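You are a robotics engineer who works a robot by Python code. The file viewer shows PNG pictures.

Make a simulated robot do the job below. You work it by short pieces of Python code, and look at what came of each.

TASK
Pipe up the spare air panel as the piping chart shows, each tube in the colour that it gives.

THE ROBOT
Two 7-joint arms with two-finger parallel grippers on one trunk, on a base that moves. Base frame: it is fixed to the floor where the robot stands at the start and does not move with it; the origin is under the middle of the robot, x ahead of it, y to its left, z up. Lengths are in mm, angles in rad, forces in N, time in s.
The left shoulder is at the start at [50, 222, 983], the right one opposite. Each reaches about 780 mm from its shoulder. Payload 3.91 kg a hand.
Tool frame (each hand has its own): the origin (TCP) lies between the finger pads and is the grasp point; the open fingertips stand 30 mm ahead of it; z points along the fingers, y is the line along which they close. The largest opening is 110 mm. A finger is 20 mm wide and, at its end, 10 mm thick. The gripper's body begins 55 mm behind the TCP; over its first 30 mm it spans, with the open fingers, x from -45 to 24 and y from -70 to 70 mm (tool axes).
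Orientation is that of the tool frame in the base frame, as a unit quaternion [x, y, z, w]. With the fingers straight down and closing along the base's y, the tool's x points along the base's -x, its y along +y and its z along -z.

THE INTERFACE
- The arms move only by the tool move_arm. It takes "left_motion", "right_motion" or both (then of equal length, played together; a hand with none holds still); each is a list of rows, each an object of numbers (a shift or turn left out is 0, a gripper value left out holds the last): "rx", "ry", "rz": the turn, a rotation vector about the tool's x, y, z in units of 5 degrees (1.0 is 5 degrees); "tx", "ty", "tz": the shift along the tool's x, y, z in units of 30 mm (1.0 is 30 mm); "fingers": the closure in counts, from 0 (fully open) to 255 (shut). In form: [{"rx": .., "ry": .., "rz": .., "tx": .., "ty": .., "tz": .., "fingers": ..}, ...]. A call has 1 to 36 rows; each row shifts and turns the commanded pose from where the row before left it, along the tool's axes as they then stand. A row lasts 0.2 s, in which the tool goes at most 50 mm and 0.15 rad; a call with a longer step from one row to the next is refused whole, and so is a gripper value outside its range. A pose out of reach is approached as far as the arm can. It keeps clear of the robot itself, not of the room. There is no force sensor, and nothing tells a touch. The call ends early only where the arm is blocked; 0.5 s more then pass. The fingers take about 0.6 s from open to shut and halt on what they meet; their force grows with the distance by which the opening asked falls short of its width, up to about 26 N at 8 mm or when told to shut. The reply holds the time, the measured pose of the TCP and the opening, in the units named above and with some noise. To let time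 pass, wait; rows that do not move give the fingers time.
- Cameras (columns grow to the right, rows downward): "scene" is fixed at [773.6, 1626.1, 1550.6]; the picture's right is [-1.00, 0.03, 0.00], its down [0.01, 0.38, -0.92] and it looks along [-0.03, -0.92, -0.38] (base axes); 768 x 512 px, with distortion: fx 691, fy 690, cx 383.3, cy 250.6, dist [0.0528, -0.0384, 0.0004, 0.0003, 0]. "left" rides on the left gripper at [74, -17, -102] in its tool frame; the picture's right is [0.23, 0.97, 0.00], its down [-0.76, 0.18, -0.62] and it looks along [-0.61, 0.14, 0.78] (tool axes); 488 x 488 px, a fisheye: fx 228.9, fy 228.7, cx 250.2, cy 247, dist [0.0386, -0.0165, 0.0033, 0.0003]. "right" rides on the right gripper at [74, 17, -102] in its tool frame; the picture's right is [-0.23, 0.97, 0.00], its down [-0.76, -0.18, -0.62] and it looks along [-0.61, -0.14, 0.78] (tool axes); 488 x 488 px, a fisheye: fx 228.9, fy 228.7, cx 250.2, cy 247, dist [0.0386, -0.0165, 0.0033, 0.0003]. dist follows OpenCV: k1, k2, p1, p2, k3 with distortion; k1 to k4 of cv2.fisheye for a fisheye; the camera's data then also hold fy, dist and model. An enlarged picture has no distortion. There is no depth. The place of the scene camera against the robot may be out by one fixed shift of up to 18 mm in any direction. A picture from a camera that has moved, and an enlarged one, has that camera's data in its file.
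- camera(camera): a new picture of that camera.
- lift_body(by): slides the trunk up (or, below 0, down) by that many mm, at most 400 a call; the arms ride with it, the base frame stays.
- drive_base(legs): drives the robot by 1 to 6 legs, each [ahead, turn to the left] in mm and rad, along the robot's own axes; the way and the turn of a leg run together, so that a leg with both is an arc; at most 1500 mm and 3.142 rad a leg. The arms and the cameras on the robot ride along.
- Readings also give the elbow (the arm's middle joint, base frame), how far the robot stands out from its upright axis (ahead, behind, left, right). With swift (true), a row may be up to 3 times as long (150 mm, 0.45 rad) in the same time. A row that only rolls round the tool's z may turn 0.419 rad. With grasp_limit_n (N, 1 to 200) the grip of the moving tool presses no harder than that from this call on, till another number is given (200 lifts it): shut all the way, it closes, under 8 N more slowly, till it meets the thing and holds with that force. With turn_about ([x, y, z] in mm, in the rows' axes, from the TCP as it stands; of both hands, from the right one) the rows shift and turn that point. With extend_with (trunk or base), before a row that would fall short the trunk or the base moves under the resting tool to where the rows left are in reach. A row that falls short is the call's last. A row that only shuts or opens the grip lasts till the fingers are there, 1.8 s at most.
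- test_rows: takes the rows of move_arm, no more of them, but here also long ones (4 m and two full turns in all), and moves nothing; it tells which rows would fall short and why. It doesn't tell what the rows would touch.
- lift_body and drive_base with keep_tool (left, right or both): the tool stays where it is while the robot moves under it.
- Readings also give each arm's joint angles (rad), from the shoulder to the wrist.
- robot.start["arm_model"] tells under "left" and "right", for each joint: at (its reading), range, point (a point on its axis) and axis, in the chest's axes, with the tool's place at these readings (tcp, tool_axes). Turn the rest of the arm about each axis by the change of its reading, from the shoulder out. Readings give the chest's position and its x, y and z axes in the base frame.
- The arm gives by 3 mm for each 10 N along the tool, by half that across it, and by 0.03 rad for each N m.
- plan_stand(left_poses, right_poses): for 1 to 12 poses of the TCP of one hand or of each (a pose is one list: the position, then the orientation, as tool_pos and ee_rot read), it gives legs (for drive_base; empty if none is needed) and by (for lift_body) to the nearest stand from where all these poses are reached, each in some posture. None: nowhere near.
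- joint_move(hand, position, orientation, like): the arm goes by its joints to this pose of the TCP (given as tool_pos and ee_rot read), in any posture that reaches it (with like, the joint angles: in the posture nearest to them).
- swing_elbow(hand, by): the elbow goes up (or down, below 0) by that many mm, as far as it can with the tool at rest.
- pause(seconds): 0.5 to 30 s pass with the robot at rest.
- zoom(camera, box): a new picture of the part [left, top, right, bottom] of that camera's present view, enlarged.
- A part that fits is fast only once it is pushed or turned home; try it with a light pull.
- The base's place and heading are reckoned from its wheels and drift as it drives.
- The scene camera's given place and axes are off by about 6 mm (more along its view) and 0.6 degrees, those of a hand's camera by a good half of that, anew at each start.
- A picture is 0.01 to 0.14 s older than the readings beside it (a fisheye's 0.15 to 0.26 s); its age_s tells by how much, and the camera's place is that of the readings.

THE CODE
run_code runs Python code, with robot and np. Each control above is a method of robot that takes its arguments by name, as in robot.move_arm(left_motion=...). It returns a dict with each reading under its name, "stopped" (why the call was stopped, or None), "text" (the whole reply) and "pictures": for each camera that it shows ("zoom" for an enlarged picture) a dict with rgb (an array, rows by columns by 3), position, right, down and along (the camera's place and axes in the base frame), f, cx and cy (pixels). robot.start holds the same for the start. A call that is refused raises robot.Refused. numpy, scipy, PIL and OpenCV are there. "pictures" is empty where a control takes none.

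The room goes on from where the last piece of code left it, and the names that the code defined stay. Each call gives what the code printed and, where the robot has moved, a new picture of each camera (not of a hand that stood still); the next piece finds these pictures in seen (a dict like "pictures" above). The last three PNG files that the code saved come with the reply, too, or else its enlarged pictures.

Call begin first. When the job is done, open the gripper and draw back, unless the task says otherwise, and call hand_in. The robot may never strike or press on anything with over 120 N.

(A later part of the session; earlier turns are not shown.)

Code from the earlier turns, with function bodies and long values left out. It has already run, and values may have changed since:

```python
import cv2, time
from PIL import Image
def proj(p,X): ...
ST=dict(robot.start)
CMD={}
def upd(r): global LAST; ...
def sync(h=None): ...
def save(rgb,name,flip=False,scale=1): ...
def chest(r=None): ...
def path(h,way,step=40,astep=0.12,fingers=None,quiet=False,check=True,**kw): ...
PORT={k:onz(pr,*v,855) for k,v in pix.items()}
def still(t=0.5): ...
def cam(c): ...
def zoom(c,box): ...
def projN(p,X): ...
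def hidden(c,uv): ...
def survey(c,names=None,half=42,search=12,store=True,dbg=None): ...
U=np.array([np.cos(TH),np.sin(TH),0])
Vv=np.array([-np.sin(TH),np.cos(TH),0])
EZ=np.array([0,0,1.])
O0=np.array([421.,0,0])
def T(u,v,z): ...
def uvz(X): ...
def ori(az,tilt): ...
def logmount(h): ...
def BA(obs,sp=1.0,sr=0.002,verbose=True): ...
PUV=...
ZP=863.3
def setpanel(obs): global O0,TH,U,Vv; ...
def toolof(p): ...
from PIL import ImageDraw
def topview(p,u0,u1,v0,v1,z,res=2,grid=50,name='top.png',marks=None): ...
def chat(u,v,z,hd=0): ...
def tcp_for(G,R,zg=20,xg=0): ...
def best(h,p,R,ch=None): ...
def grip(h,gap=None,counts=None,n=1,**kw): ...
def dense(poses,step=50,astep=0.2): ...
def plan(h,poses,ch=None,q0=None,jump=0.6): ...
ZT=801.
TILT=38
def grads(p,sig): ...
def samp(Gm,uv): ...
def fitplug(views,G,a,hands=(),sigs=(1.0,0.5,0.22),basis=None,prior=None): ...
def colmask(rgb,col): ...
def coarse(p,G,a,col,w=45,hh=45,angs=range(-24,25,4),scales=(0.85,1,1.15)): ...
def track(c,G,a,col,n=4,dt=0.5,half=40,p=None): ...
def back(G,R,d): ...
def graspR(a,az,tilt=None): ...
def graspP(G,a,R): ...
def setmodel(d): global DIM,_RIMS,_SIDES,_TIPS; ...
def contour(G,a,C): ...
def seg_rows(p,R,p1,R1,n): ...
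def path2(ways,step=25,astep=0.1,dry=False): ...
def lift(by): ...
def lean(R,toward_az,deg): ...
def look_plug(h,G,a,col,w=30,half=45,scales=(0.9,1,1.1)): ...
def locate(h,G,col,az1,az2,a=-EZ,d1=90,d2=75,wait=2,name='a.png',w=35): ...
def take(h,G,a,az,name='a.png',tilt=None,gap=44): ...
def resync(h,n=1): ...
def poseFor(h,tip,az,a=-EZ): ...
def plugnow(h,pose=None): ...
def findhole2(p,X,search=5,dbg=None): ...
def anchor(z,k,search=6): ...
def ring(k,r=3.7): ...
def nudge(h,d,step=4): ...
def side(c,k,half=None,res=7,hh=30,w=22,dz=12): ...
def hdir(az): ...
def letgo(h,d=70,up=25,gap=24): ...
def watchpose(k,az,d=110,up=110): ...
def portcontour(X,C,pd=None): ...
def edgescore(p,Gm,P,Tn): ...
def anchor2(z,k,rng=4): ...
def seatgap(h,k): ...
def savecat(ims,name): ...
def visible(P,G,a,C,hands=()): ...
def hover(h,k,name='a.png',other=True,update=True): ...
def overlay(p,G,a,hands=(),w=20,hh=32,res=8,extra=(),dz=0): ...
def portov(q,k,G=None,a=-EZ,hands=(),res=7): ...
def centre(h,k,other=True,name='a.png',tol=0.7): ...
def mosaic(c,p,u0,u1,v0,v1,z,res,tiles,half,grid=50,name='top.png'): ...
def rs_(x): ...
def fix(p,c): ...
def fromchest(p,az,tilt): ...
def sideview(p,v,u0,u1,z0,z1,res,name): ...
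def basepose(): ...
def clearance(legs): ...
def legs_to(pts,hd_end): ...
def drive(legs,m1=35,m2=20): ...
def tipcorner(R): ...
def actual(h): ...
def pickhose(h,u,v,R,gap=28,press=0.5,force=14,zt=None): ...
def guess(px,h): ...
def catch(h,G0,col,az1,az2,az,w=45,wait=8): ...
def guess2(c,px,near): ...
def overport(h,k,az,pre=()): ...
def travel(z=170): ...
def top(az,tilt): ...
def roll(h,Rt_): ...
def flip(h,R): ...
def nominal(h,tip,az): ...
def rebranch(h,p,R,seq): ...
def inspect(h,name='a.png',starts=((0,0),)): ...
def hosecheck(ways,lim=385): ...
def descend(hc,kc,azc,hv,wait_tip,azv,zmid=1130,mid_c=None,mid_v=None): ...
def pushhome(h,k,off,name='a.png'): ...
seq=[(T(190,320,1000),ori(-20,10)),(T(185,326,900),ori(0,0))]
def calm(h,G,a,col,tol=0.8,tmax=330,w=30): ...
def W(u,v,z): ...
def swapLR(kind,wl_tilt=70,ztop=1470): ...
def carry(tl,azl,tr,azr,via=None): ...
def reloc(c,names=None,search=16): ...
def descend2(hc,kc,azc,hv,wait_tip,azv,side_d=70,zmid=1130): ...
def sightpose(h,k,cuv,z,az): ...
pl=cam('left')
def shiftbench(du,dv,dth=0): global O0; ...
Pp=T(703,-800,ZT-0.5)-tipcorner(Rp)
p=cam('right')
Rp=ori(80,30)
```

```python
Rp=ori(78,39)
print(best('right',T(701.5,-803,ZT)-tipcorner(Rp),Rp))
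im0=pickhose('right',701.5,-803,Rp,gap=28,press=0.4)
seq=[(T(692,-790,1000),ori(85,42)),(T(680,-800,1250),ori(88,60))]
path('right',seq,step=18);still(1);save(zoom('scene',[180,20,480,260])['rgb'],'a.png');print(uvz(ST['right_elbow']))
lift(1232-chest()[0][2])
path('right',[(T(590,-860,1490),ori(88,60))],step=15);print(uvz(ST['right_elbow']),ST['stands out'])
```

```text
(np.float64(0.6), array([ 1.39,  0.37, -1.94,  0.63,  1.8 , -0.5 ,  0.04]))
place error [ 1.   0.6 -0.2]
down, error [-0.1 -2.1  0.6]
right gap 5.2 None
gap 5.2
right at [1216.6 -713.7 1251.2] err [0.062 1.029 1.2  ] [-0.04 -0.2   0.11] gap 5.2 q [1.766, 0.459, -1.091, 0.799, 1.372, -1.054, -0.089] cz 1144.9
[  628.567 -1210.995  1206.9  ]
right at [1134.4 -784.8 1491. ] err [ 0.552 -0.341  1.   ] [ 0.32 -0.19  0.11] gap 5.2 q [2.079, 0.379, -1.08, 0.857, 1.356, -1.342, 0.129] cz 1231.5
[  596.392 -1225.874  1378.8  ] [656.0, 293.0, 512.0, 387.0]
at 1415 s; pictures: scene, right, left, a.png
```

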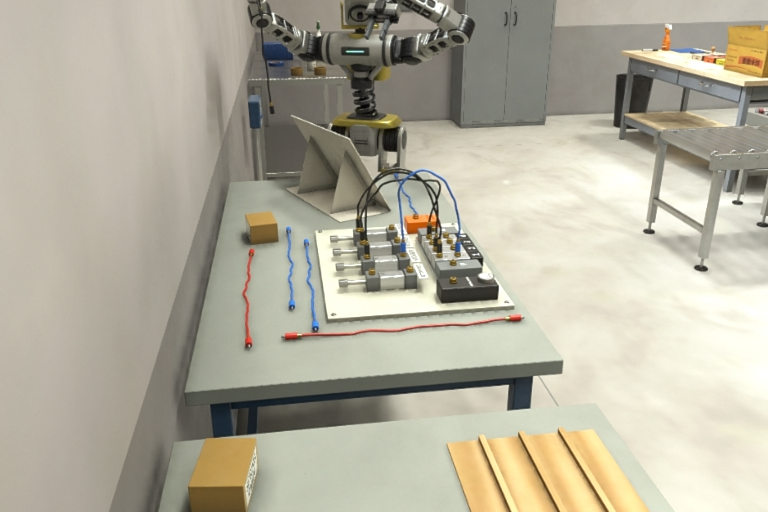

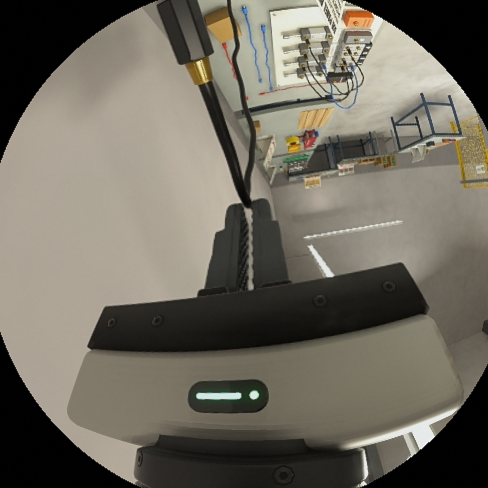

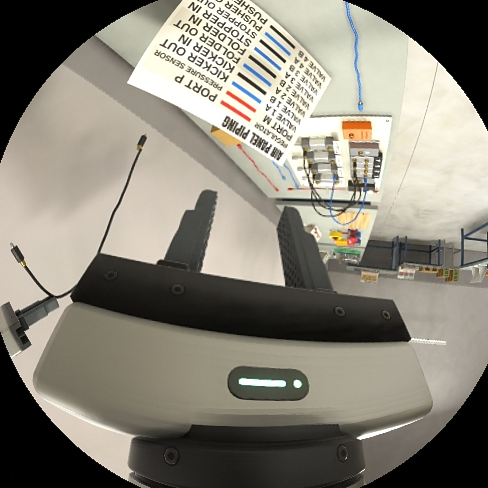

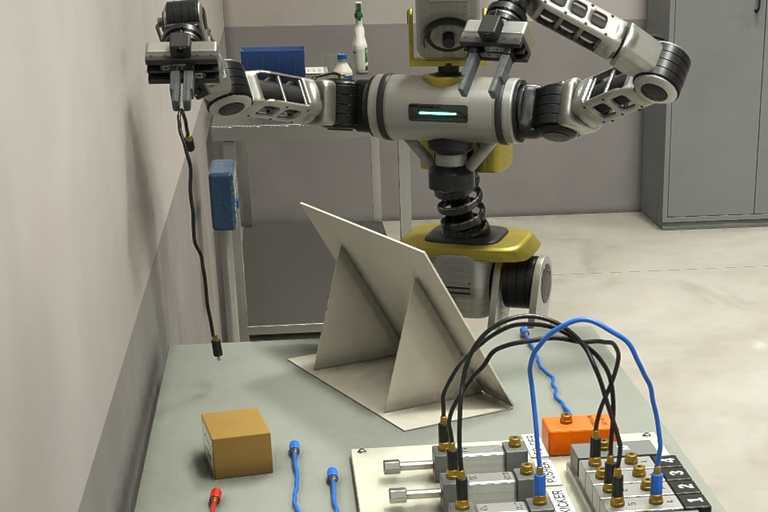

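```python
drive([[-330,0]],m1=100,m2=15)
path('right',[fromchest([405,-100,285],55,60)],step=12)
drive(legs_to([(-450,-1640,1)],90),m1=100)
drive(legs_to([(-450,-70,1)],0),m1=100)
path('left',[(W(290,190,1230),ori(-40,30))]);still(1)
pl=cam('left');topview(pl,-50,480,-400,250,ZP,1.3,50,'a.png',marks=list(PORT.values()));
```

```text
clearance (302, 61, (49, -1660, np.float64(65.5)))
base [   48.1 -1658.5    65.5]
right at [  907.3 -1281.9  1519.2] err [-0.044  1.876  3.541] [ 0.18 -0.3  -0.09] gap 5.2 q [2.063, 0.579, -0.792, 1.45, 1.791, -1.573, 0.218] cz 1230.4
clearance (496, 323, (-450, -1640, np.float64(90.0)))
base [ -453.3 -1643.6    90.7]
clearance (247, 202, (-450, -70, np.float64(0.0)))
Traceback (most recent call last):
  File "code101", line 5, in <module>
    drive(legs_to([(-450,-70,1)],0),m1=100)
    ~~~~~^^^^^^^^^^^^^^^^^^^^^^^^^^^^^^^^^^
  File "code56", line 22, in drive
    r=upd(robot.drive_base(legs=legs[i:i+6]));odd={k:r[k] for k in r if k not in BASEKEYS and 'joints allow' not in k}
          ~~~~~~~~~~~~~~~~^^^^^^^^^^^^^^^^^^
Refused: 1573.606938564016 is not a number from -1500 to 1500
at 1478 s; pictures: scene, right, left
```

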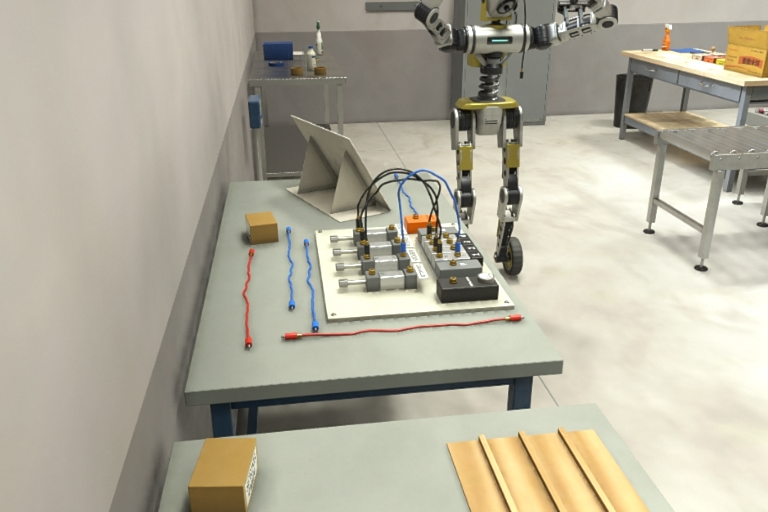

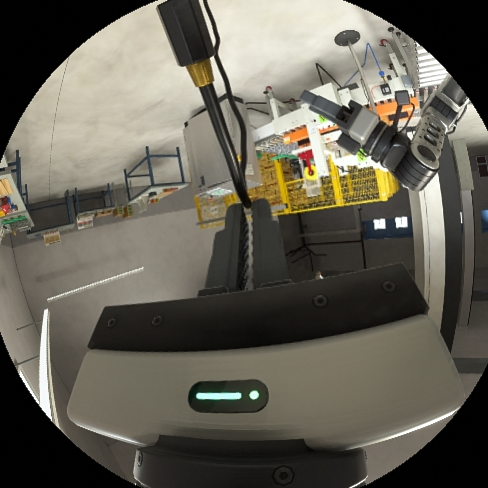

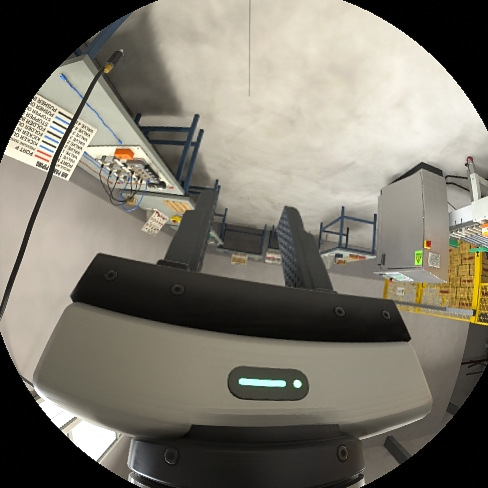

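```python
print('chest expected at pixel',proj(cam('scene'),chest()[0]))
drive([[800,0]],m1=100)
print('chest expected at pixel',proj(cam('scene'),chest()[0]));save(cam('scene')['rgb'][0:300,400:768],'b.png')
drive(legs_to([(-455,-70,1)],0),m1=100)
path('left',[(W(290,190,1230),ori(-40,30))]);still(1)
pl=cam('left');topview(pl,-50,480,-400,250,ZP,1.3,50,'a.png',marks=list(PORT.values()));
```

```text
chest expected at pixel [496.075  39.939]
clearance (261, 213, (-463, -844, np.float64(90.7)))
base [-459.5 -823.5   90.6]
chest expected at pixel [564.496  61.626]
clearance (252, 209, (-455, -70, np.float64(-0.0)))
base [-451.1  -75.3   -0.9]
left at [ 508.1  180.3 1229.4] err [-0.236 -0.762 -0.6  ] [-0.12  0.28  0.17] gap 43.5 q [1.758, 0.956, -1.286, 1.573, 1.705, -1.485, -0.016] cz 1231.4
at 1526 s; pictures: scene, right, left, b.png, a.png
```

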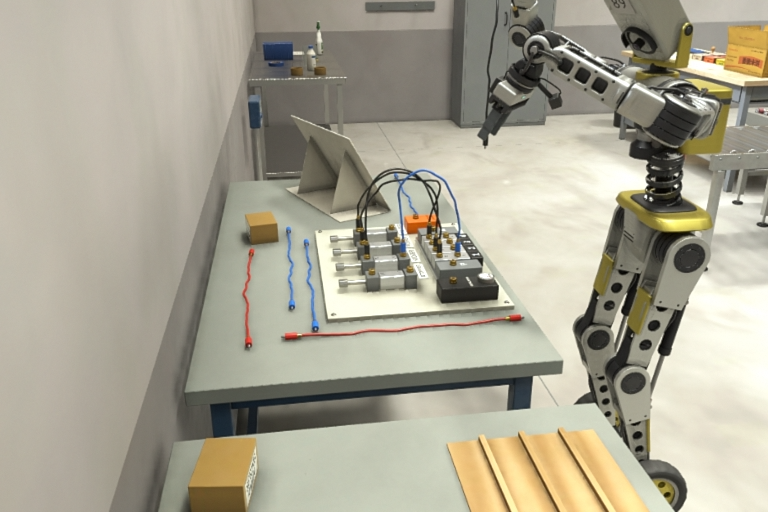

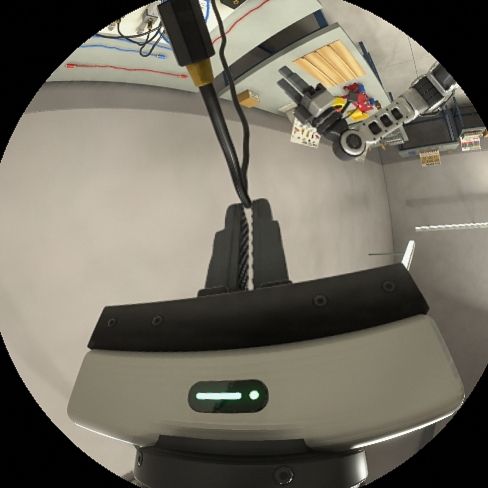

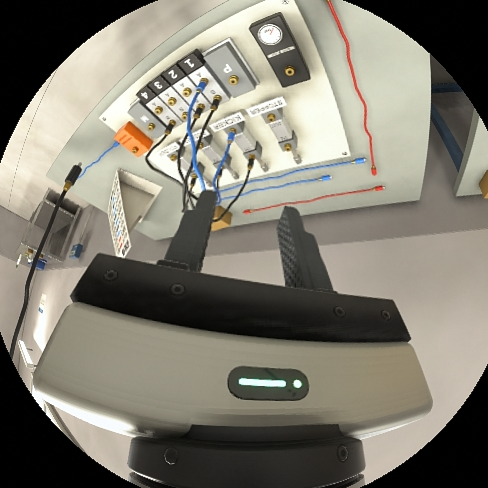

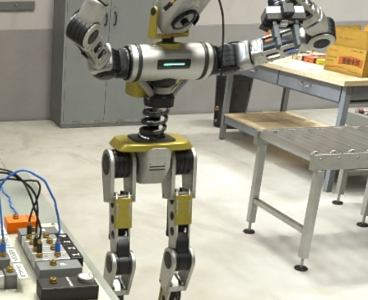

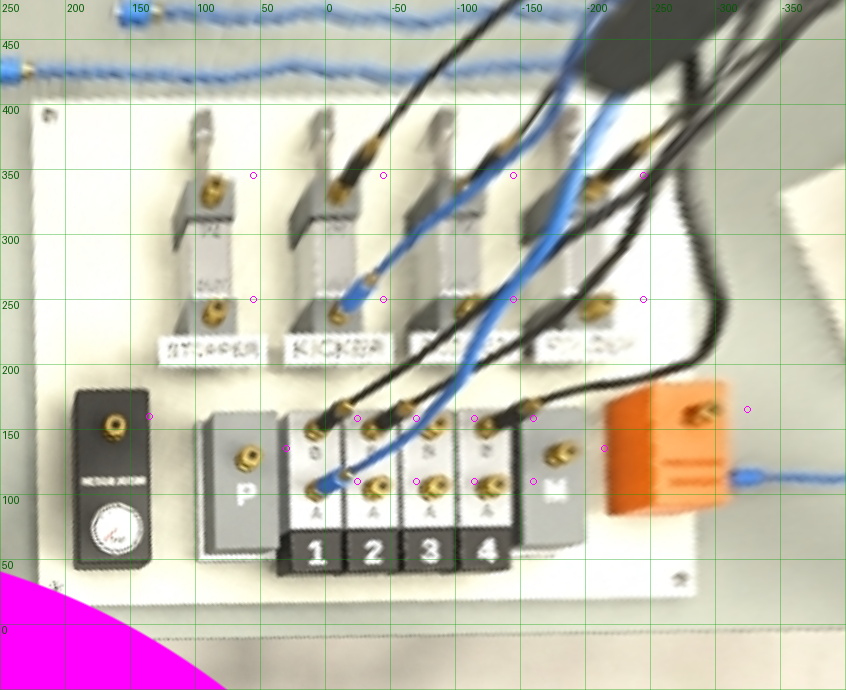

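```python
shiftbench(-6,28)
reloc('left',['REG','P','SO','SI','A2','A3','A4','M'],search=12);print(basepose())
resync('left');resync('right')
G0=guess2('left',(73,175),guess((485,140),'right'));print(uvz(G0),uvz(guess((485,140),'right')))
catch('left',G0,'black',-50,-90,-68)
def Wm(u,v,z,s): return W(u,-55+s*(v+55),z)
def swap(low,kind,wl_tilt=70,ztop=1470):
    """low: the hand that holds the hose; it comes down and lets go, the other goes up with its plug.
    kind 'near': the top hand will serve the valve; 'far': the top hand will serve the cylinder"""
    s=1 if low=='left' else -1;tp='right' if s==1 else 'left';w=lambda u,v,z:Wm(u,v,z,s)
    if kind=='near': az,ln=62,-12;Ph=w(150,-90,ztop);Gx=w(262,-70,ztop-408);ml=w(270,110,ztop-110);mr=w(175,-110,ztop-160)
    else: az,ln=70,155;Ph=w(270,-115,ztop);Gx=w(177,-62,ztop-406);ml=w(175,120,ztop-110);mr=w(265,-120,ztop-160)
    Rh=lean(ori(s*az,TILT),s*ln,22);Rm=lean(ori(s*az,TILT),s*ln,10);wl=(Gx+[0,0,140]+45*s*Vv,ori(-80*s,wl_tilt))
    path2([{low:(ml,ori(-70*s,(wl_tilt+50)/2)),tp:(mr,Rm)},{low:wl,tp:(Ph,Rh)}],step=18);still(3)
    grip(low,44,grasp_limit_n=200)
    path(low,[(wl[0]+85*s*Vv,ori(-80*s,60)),(Gx+150*s*Vv+[0,0,30],ori(-85*s,TILT))],step=20,quiet=True);still(20)
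    print('expected at pixel',proj(cam(low),Gx));return Gx
Gx=swap('right','far',80)
```

```text
{'REG': [0.7, -1.2], 'P': [2.2, -1.7], 'SO': [2.2, 0.1], 'SI': [2.3, 1.6], 'A2': [3.9, -2.0], 'A3': [4.7, -2.0], 'A4': [5.3, -1.9]} ['M:0.62']
panel [445.187  27.656   0.   ] 0.127747914306973 res 0.26028296267810774
(np.float64(-449.478951697232), np.float64(-92.84852797209302), np.float64(-1.7617257186194804))
[  22.188 -107.647 1131.977] [  27.493 -108.465 1134.955]
calm after 1 s [[0.4, 0.4]]
first sight [  24. -112. 1133.]
located [  25.3 -113.6 1133. ] axis [ 0.01  0.07 -1.  ] scores 1.93 1.44 7.2 miss [1.46, 1.46] moved from single view 2.0
correction [-2.4  2.1  0.5] plug moved 0.5, depth 2.9
left gap 19.6 None
left gap 13.7 None
in tool [ 2.2  0.3 25. ] [ 0.63 -0.01  0.78]
right at [ 425.6 -104.7 1204. ] err [-2.06   1.819  0.   ] [0.07 0.07 0.2 ] gap 5.1 q [0.881, 0.728, -0.674, 2.053, 1.841, -0.827, -0.497] cz 1226.7
left at [ 503.7    5.2 1471.9] err [-3.716  2.669  1.9  ] [-0.13 -0.04 -0.27] gap 13.7 q [2.217, 0.353, -1.19, 1.016, 1.765, -1.649, -0.459] cz 1226.7
right gap 44.4 None
expected at pixel [281.251 244.313]
at 1589 s; pictures: scene, right, left, a.png
```

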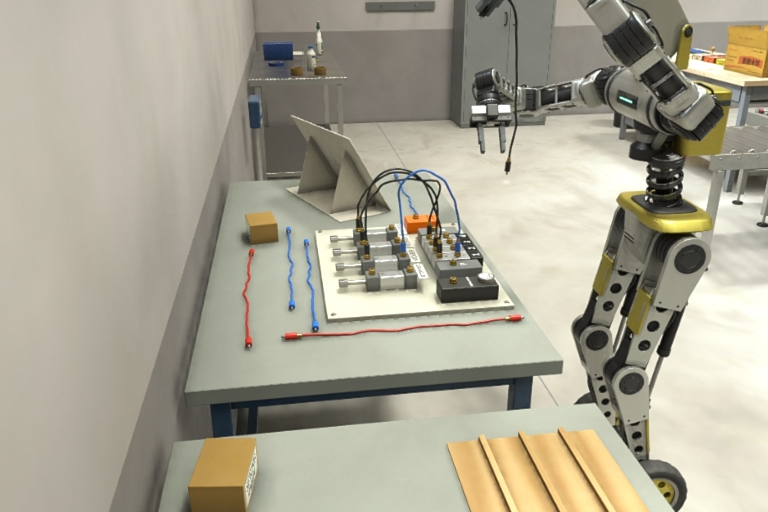

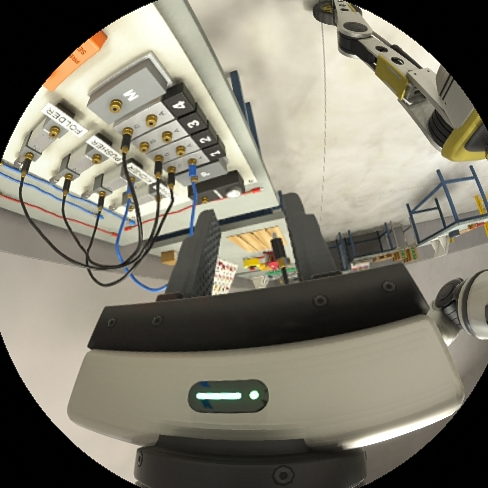

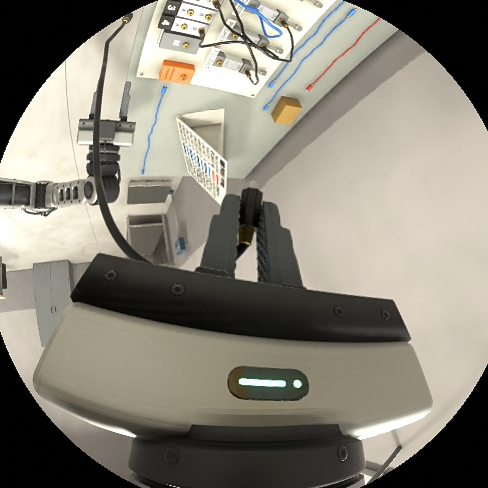

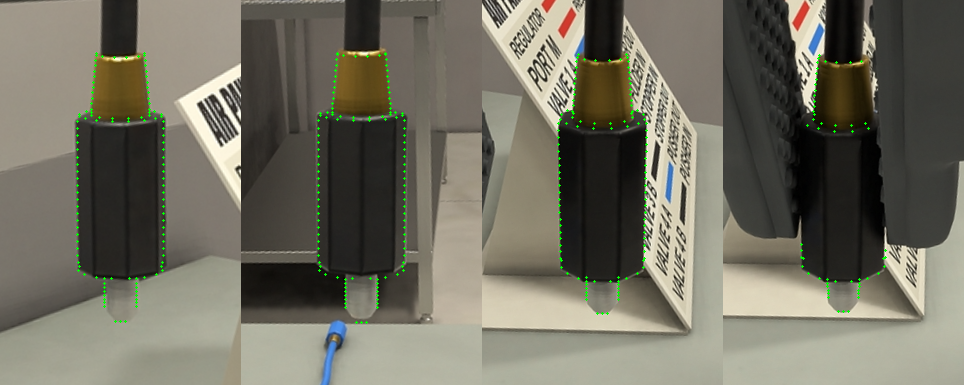

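```python
catch('right',Gx,'black',95,55,62)
carry(W(260,70,1190),-80,W(130,-110,1170),15,via=[{'right':poseFor('right',W(165,-110,1110),45),'left':poseFor('left',W(265,40,1340),-75)}])
drive(legs_to([(-245,-55,1)],0))
reloc('left',['REG','P','SO','SI','A2','A3','PO','FO'],search=16);print(basepose())
savecat([topview(cam(c),60,400,-300,160,1000,1.3,50,None) for c in ('left','right')],'b.png')
```

```text
calm after 6 s [[0.1, 0.1]]
first sight [ -30.  -83. 1068.]
located [ -28.4  -80.  1067.1] axis [ 0.06 -0.02 -1.  ] scores 1.79 1.80 6.8 miss [0.09, 0.09] moved from single view 9.2
correction [-2.5 -0.9 -0.4] plug moved 1.4, depth 2.6
right gap 20.3 None
right gap 13.7 None
in tool [ 3.7 -0.7 25.7] [0.71 0.02 0.7 ]
left at [ 488.3   77.  1228.6] err [ 2.932 -1.07  -3.948] [-0.24 -0.04  0.14] gap 13.7 q [1.662, 0.824, -1.201, 1.553, 1.993, -1.442, -0.552] cz 1229.0
right at [ 372.2 -133.2 1212.7] err [0.952 1.078 0.152] [ 0.01 -0.46  0.22] gap 13.7 q [1.669, 0.478, -1.093, 2.316, 1.306, -1.852, 1.417] cz 1229.0
clearance (174, 79, (-245, -55, np.float64(-0.0)))
base [-247.6  -49.6   -0.4]
{'P': [-3.6, -0.4], 'SO': [-3.2, -0.1], 'SI': [-2.7, 0.1], 'A2': [-3.8, -0.9], 'PO': [-3.0, -0.9]} ['REG:hid', 'A3:0.65', 'FO:0.62']
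panel [442.005  26.552   0.   ] 0.12894119971855714 res 0.7394306586150684
(np.float64(-244.38700506787782), np.float64(-48.63165635803879), np.float64(-0.45499722814379334))
at 1653 s; pictures: scene, right, left, a.png, b.png
```

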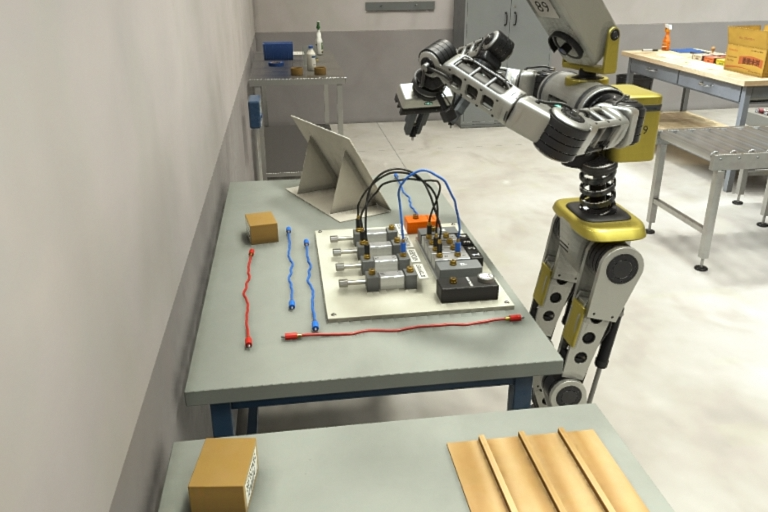

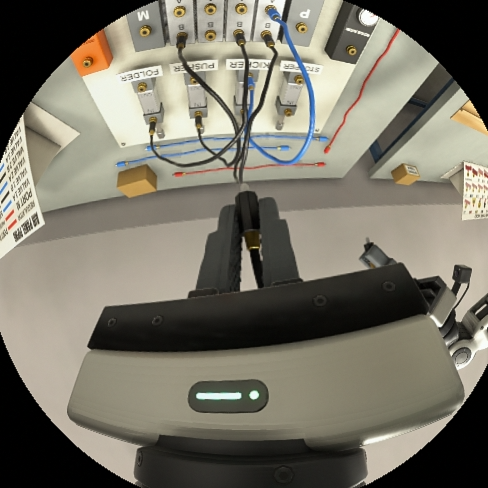

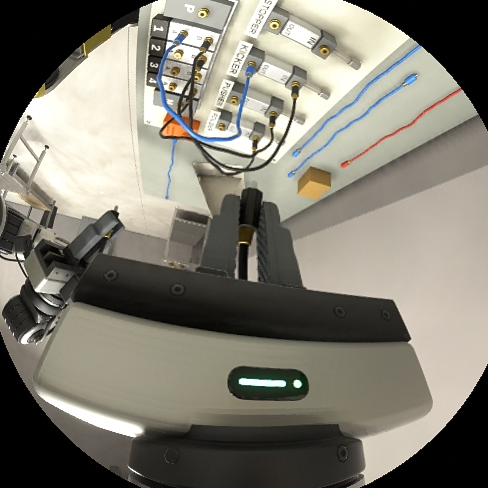

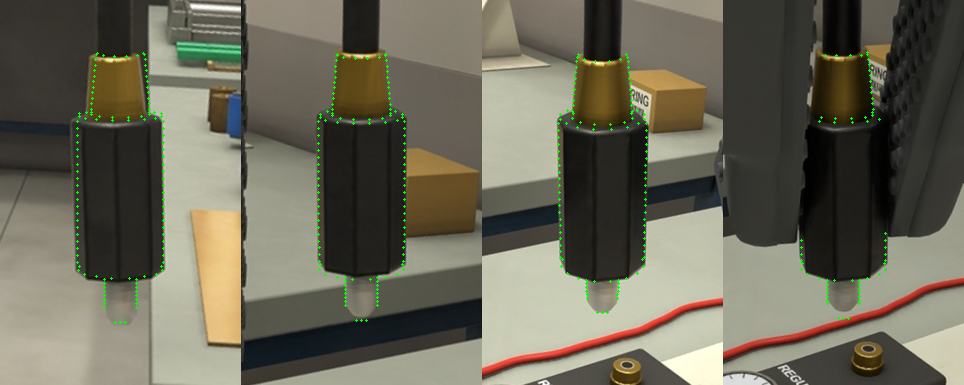

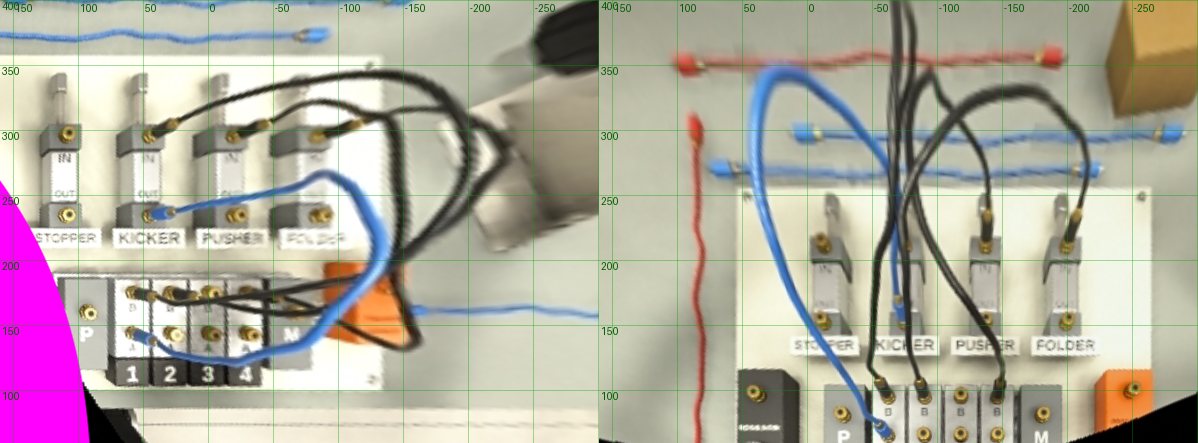

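```python
def hosemask(rgb,k):
    g=rgb.max(2).astype(np.float32);cl=cv2.morphologyEx(g,cv2.MORPH_CLOSE,cv2.getStructuringElement(cv2.MORPH_ELLIPSE,(k,k)))
    blk=(g<0.62*cl)&(g<115)&(np.ptp(rgb.astype(int),axis=2)<30)
    return {n:cv2.dilate(m.astype(np.uint8),np.ones((3,3))) for n,m in dict(black=blk,blue=colmask(rgb,'blue')>0.5,red=colmask(rgb,'red')>0.5).items()}
def carve(views,name='a.png',box=(20,400,-380,200)):
    uu,vv,zz_=np.meshgrid(np.arange(box[0],box[1],3.),np.arange(box[2],box[3],3.),np.arange(905,1140,3.),indexing='ij')
    Q=np.c_[uu.ravel(),vv.ravel(),zz_.ravel()];X=O0+Q@np.array([U,Vv,EZ]);out={}
    Ms=[hosemask(p['rgb'],21) for p in views]
    for col in ('black','blue','red'):
        idx=np.arange(len(X))
        for p,M in zip(views,Ms):
            uv=np.nan_to_num(projN(p,X[idx]),nan=-1).round().astype(int);H,Wd=M[col].shape
            ok=(uv[:,0]>=0)&(uv[:,0]<Wd)&(uv[:,1]>=0)&(uv[:,1]<H);idx,uv=idx[ok],uv[ok];idx=idx[M[col][uv[:,1],uv[:,0]]>0]
        out[col]=Q[idx]
    r=1.6;top_=Image.new('RGB',(int((box[3]-box[2])*r),int((box[1]-box[0]+260)*r)),'white');d=ImageDraw.Draw(top_);Hh=(box[1]-box[0])*r
    for v in range(-350,box[3],50): d.line([((box[3]-v)*r,0),((box[3]-v)*r,top_.height)],fill=(220,220,220));d.text(((box[3]-v)*r+2,2),str(v),fill='black')
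    for u in range(50,box[1],50): d.line([(0,(box[1]-u)*r),(top_.width,(box[1]-u)*r)],fill=(220,220,220));d.text((2,(box[1]-u)*r),str(u),fill='black')
    for z in range(900,1150,50): d.line([(0,Hh+(1150-z)*r),(top_.width,Hh+(1150-z)*r)],fill=(220,220,220));d.text((2,Hh+(1150-z)*r),str(z),fill='black')
    for k,(u,v) in PUV.items(): x,y=(box[3]-v)*r,(box[1]-u)*r;d.ellipse([x-8,y-8,x+8,y+8],outline='orange');d.text((x+9,y),k,fill='brown')
    A=np.vstack([np.c_[q,np.full(len(q),i)] for i,q in enumerate(out.values())])
    for u,v,z,c in A[np.argsort(A[:,2])]:
        col=tuple(int(x) for x in cv2.applyColorMap(np.uint8([[(z-905)/235*255]]),cv2.COLORMAP_TURBO)[0,0,::-1]);x,y=(box[3]-v)*r,(box[1]-u)*r;d.rectangle([x-2,y-2,x+2,y+2],fill=col)
        y=Hh+(1150-z)*r;d.rectangle([x-1,y-1,x+1,y+1],fill=['black','blue','red'][int(c)])
    top_.save(name);return out
def zoombox(c,box=(40,390,-300,80,900,1130)):
    p=cam(c);P=np.array([T(u,v,z) for u in box[:2] for v in box[2:4] for z in box[4:]]);uv=projN(p,P);H,Wd=p['rgb'].shape[:2]
    lo=np.clip(uv.min(0),0,[Wd,H]);hi=np.clip(uv.max(0),0,[Wd,H]);return p if c!='scene' else zoom(c,[lo[0],lo[1],hi[0],hi[1]])
HO=carve([zoombox('scene'),cam('left'),cam('right')])
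```

```text
at 1659 s; pictures: a.png
```

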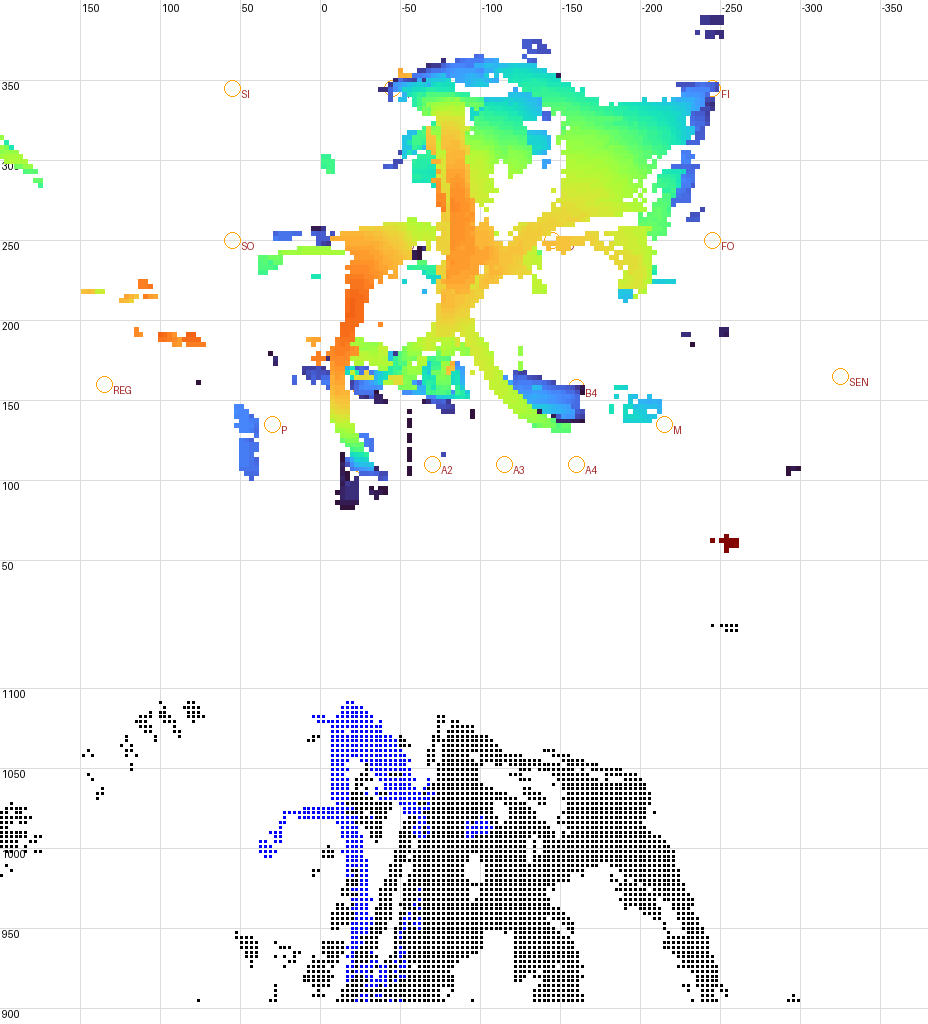

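```python
def descend3(hc,kc,azc,hv,wv,side_d=0,zmid=1150,zv=1150):
    S=PORT[kc]-side_d*hdir(azc);resync('left');resync('right')
    w1=poseFor(hc,np.r_[S[:2],zmid],azc);w2=poseFor(hc,S+[0,0,55],azc);w3=poseFor(hc,PORT[kc]+[0,0,30],azc);w4=poseFor(hc,PORT[kc]+[0,0,11],azc)
    wv1=(np.r_[wv[0][:2],zv],wv[1]);ways=[{hc:w1,hv:wv1},{hc:w2,hv:wv}];hosecheck(ways+[{hc:w4}])
    path2(ways,step=18);path(hc,[w3,w4],step=10,quiet=True);still(1)
descend3('left','SO',-85,'right',sightpose('right','SO',(-48,-42),1040,-3),side_d=20,zmid=1130,zv=1130)
off,a1=hover('left','SO','b.png',update=False)
```

```text
left at [677.7 146.1 962.5] err [1.907 0.696 1.652] [ 0.16 -0.06  0.34] gap 13.7 q [1.157, 0.834, -1.351, 1.546, 1.824, -1.03, -0.949] cz 1228.9
right at [ 520.9  -28.3 1005.7] err [-0.96   0.656  0.518] [-0.08 -0.21  0.43] gap 13.7 q [1.74, 0.07, -1.974, 2.313, 0.937, -1.634, 2.363] cz 1228.9
SO tip [ 0.6  -0.31  9.26] lean [ 0.  -1.1] in tool [ 2.1  0.4 26.2] 36.8 shifts [1.8, 2.2] port [6.1, 7.3] fit 7.9
at 1673 s; pictures: scene, right, left, b.png
```

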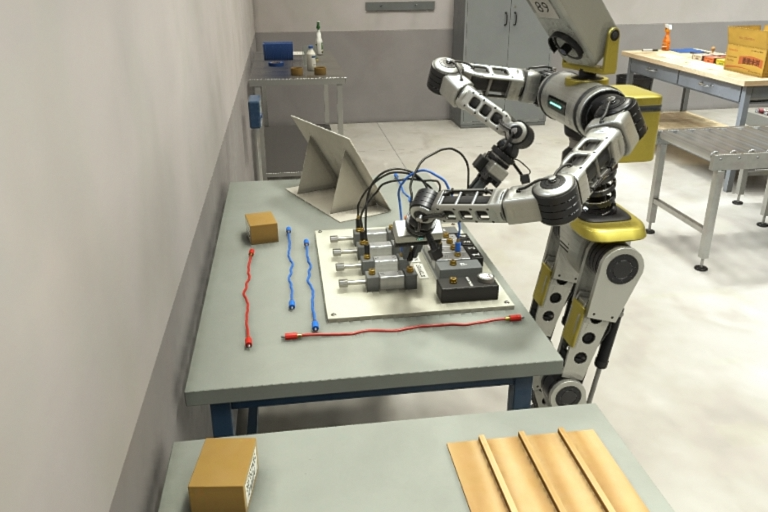

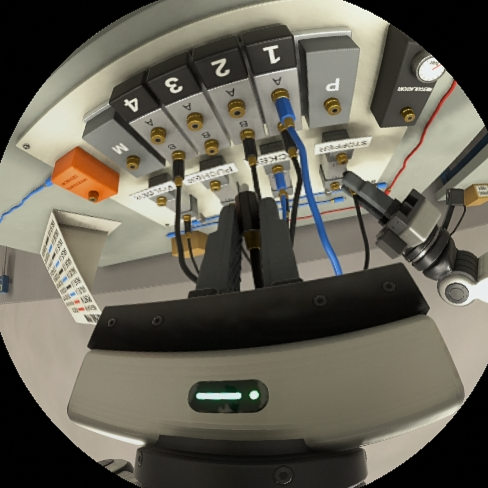

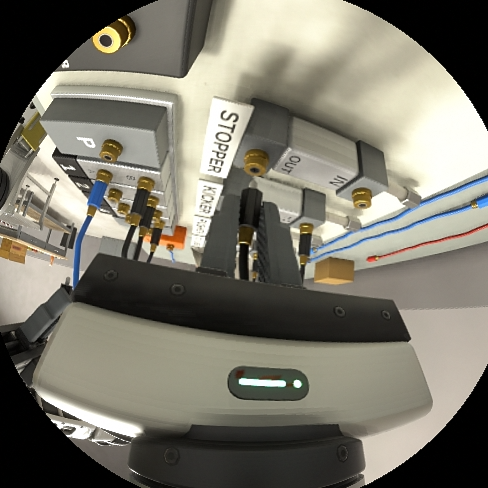

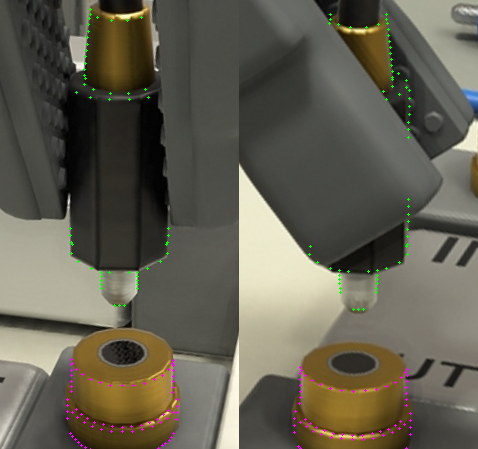

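```python
off=centre('left','SO');pushhome('left','SO',off,'a.png')
letgo('left',d=80);grip('left',70)
def sightline(h,k,az,d,up,hz=None):
    c=uvz(PORT[k]-d*hdir(az));return sightpose(h,k,c[:2],ZP+up,az if hz is None else hz)
path('left',[(CMD['left'][0]+[0,0,20]+30*Vv,None),sightline('left','B3',-70.5,345,112,-75)],step=20)
def frontin(h,k,az,u0=85):
    resync(h);v=PUV[k][1];z=plugnow(h)[0][2]-22
    path(h,[poseFor(h,T(u0,v,z),az)+(15,),poseFor(h,T(u0,v,ZP+35),az)+(15,),poseFor(h,PORT[k]+[0,0,28],az)+(10,),poseFor(h,PORT[k]+[0,0,11],az)+(8,)],quiet=True);still(1)
    return hover(h,k,'b.png',update=False)
off,a1=frontin('right','B3',0,95)
```

```text
SO tip [ 0.61 -0.33  9.25] lean [ 0.  -1.1] in tool [ 2.1  0.4 26.2] 36.8 shifts [1.8, 2.2] port [6.1, 7.3] fit 7.9
SO tip [-0.54  0.74  6.08] lean [-0.2 -0.1] in tool [ 1.8  0.4 25.5] 37.8 shifts [1.8, 2.1] port [5.8, 6.9] fit 7.6
SO tip [-0.52  0.46  3.94] lean [-0.2 -0.2] in tool [ 2.   0.3 25.4] 37.8 shifts [1.3, 2.1] port [6.0, 6.7] fit 7.8
SO entered: gap 6.9 lat 0.1 slip -0.3 | over 6.5: gap -0.9 slip 0.5 | pulled: gap -0.2 slip -0.3
left gap 25.0 None
left gap 69.5 None
left at [519.4 134.8 940.1] err [ 0.098 -0.22  -0.382] [-0.01 -0.17  0.18] gap 69.5 q [0.916, 1.237, -1.407, 2.241, 1.358, -0.717, -0.393] cz 1229.6
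B3 tip [-3.28 -1.68  9.33] lean [-0.7  0.1] in tool [ 5.5  0.  20.8] 38.7 shifts [2.7, 0.7] port [6.2, 6.3] fit 7.9
at 1692 s; pictures: scene, right, left, a.png, b.png
```

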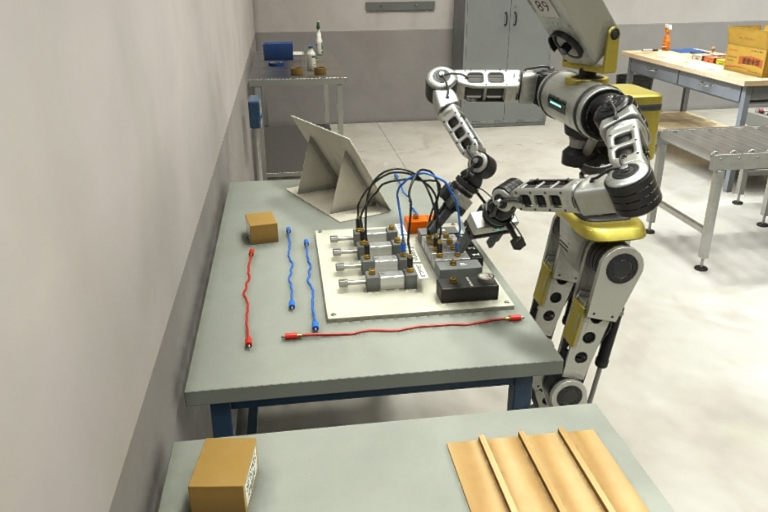

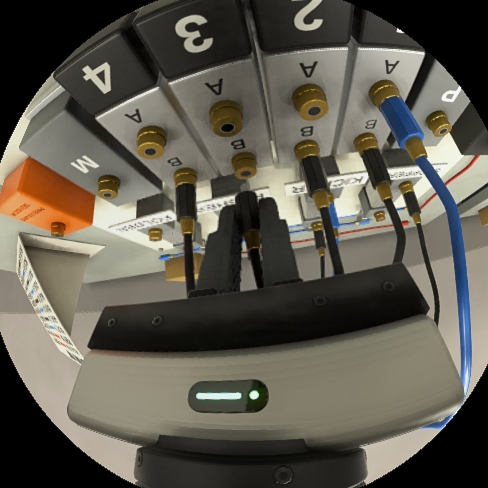

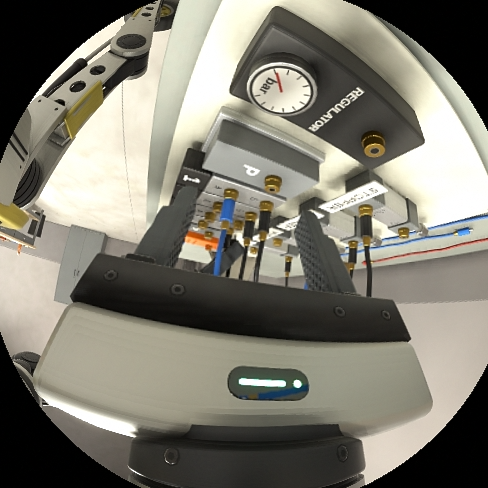

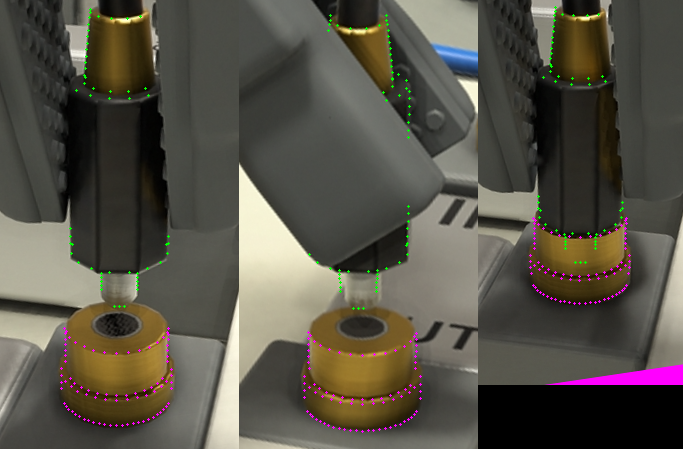

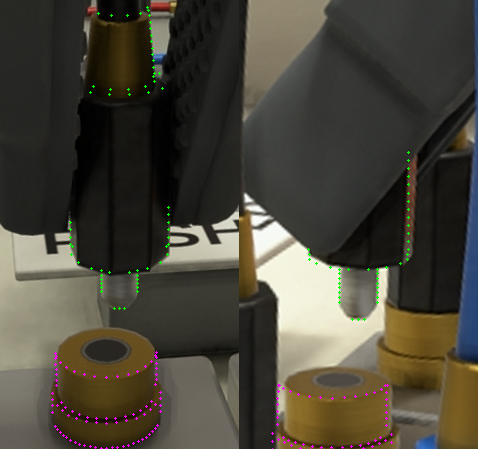

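```python
import inspect as _ins
hover('right','B3','b.png',update=True)
```

```text
B3 tip [-3.29 -1.68  9.33] lean [-0.7  0.1] in tool [ 5.5  0.  20.8] 38.7 shifts [2.7, 0.7] port [6.3, 6.4] fit 8.0
at 1692 s; pictures: b.png
```

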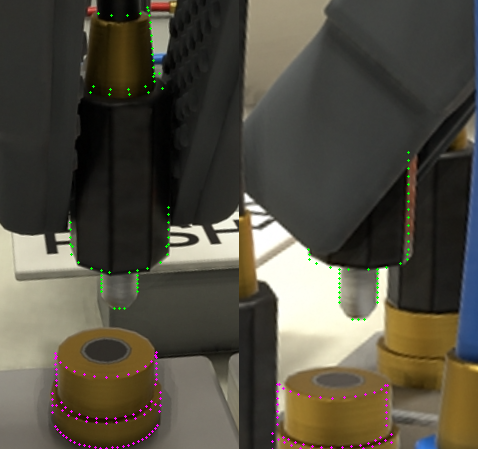

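```python
off=centre('right','B3'); print(off)
```

```text
B3 tip [-3.29 -1.67  9.33] lean [-0.8  0.1] in tool [ 5.5  0.  20.8] 38.7 shifts [2.7, 0.7] port [6.3, 6.4] fit 8.1
B3 tip [-1.75 -0.59  4.95] lean [-0.8  0.5] in tool [ 6.  -0.1 19.4] 38.6 shifts [2.5, 0.6] port [6.3, 6.3] fit 7.6
B3 tip [0.38 0.21 3.93] lean [ 2.5 -0.6] in tool [ 6.5  0.2 19.6] 35.5 shifts [2.7, 0.7] port [6.1, 6.4] fit 8.2
[0.349 0.256 3.931]
at 1695 s; pictures: scene, right, a.png
```

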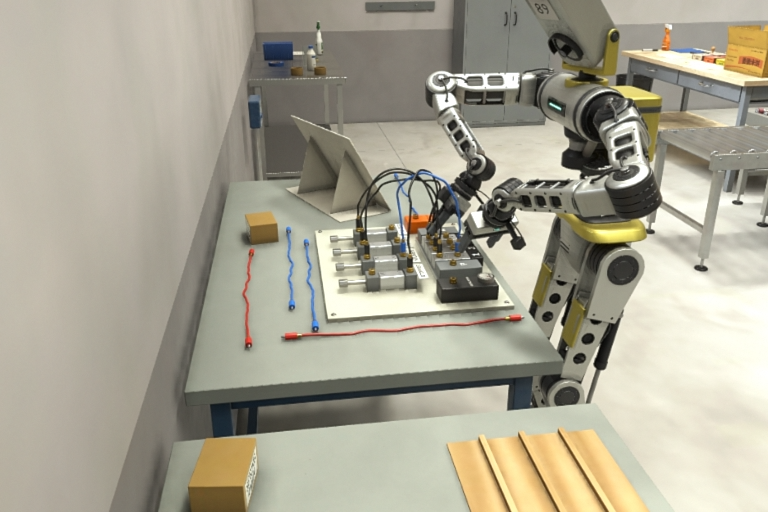

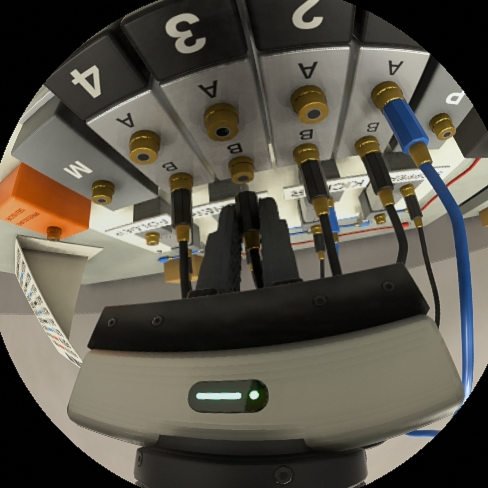

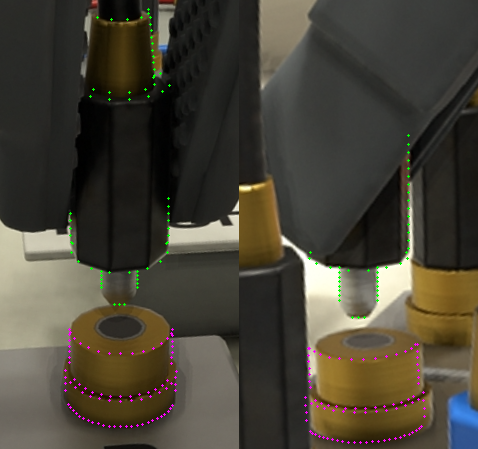

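```python
hover('right','B3','b.png',update=False)
```

```text
B3 tip [0.38 0.31 3.96] lean [2.4 0.5] in tool [ 6.7 -0.1 19.7] 35.6 shifts [2.5, 0.7] port [6.1, 6.3] fit 8.3
at 1695 s; pictures: b.png
```

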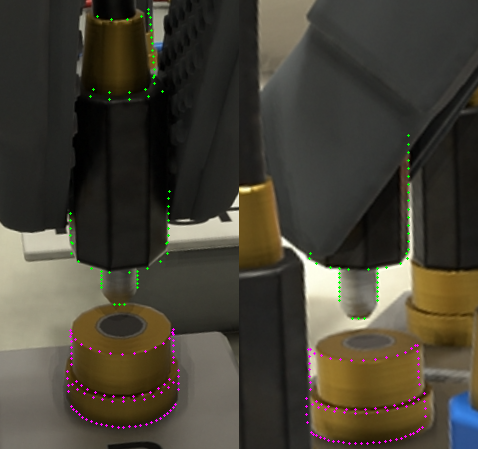

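```python
nudge('right',-1.3*U-0.2*Vv);still(0.6);off,_=hover('right','B3','b.png',update=False)
```

```text
B3 tip [-0.52  0.29  3.92] lean [2.8 0.4] in tool [ 6.5 -0.2 19.9] 35.1 shifts [1.9, 0.7] port [6.2, 6.3] fit 7.9
at 1696 s; pictures: scene, b.png
```

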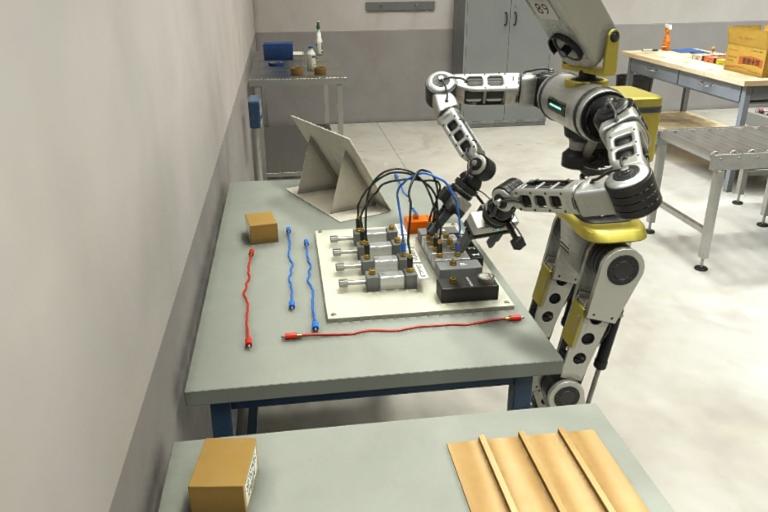

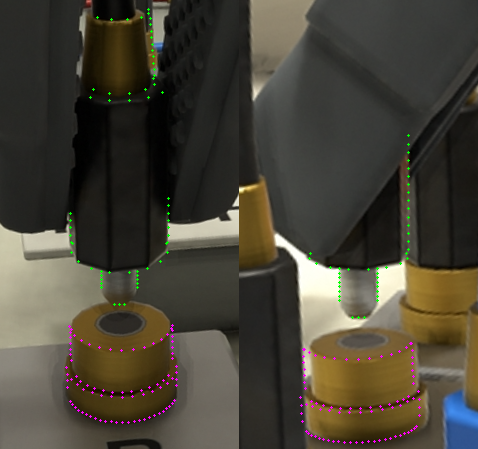

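```python
pushhome('right','B3',np.array([0.8,0.2,3.9]),'a.png')
```

```text
B3 entered: gap 5.3 lat 0.2 slip 0.2 | over 6.5: gap -0.7 slip 0.2 | pulled: gap -0.6 slip 0.2
at 1702 s; pictures: scene, right, a.png
```

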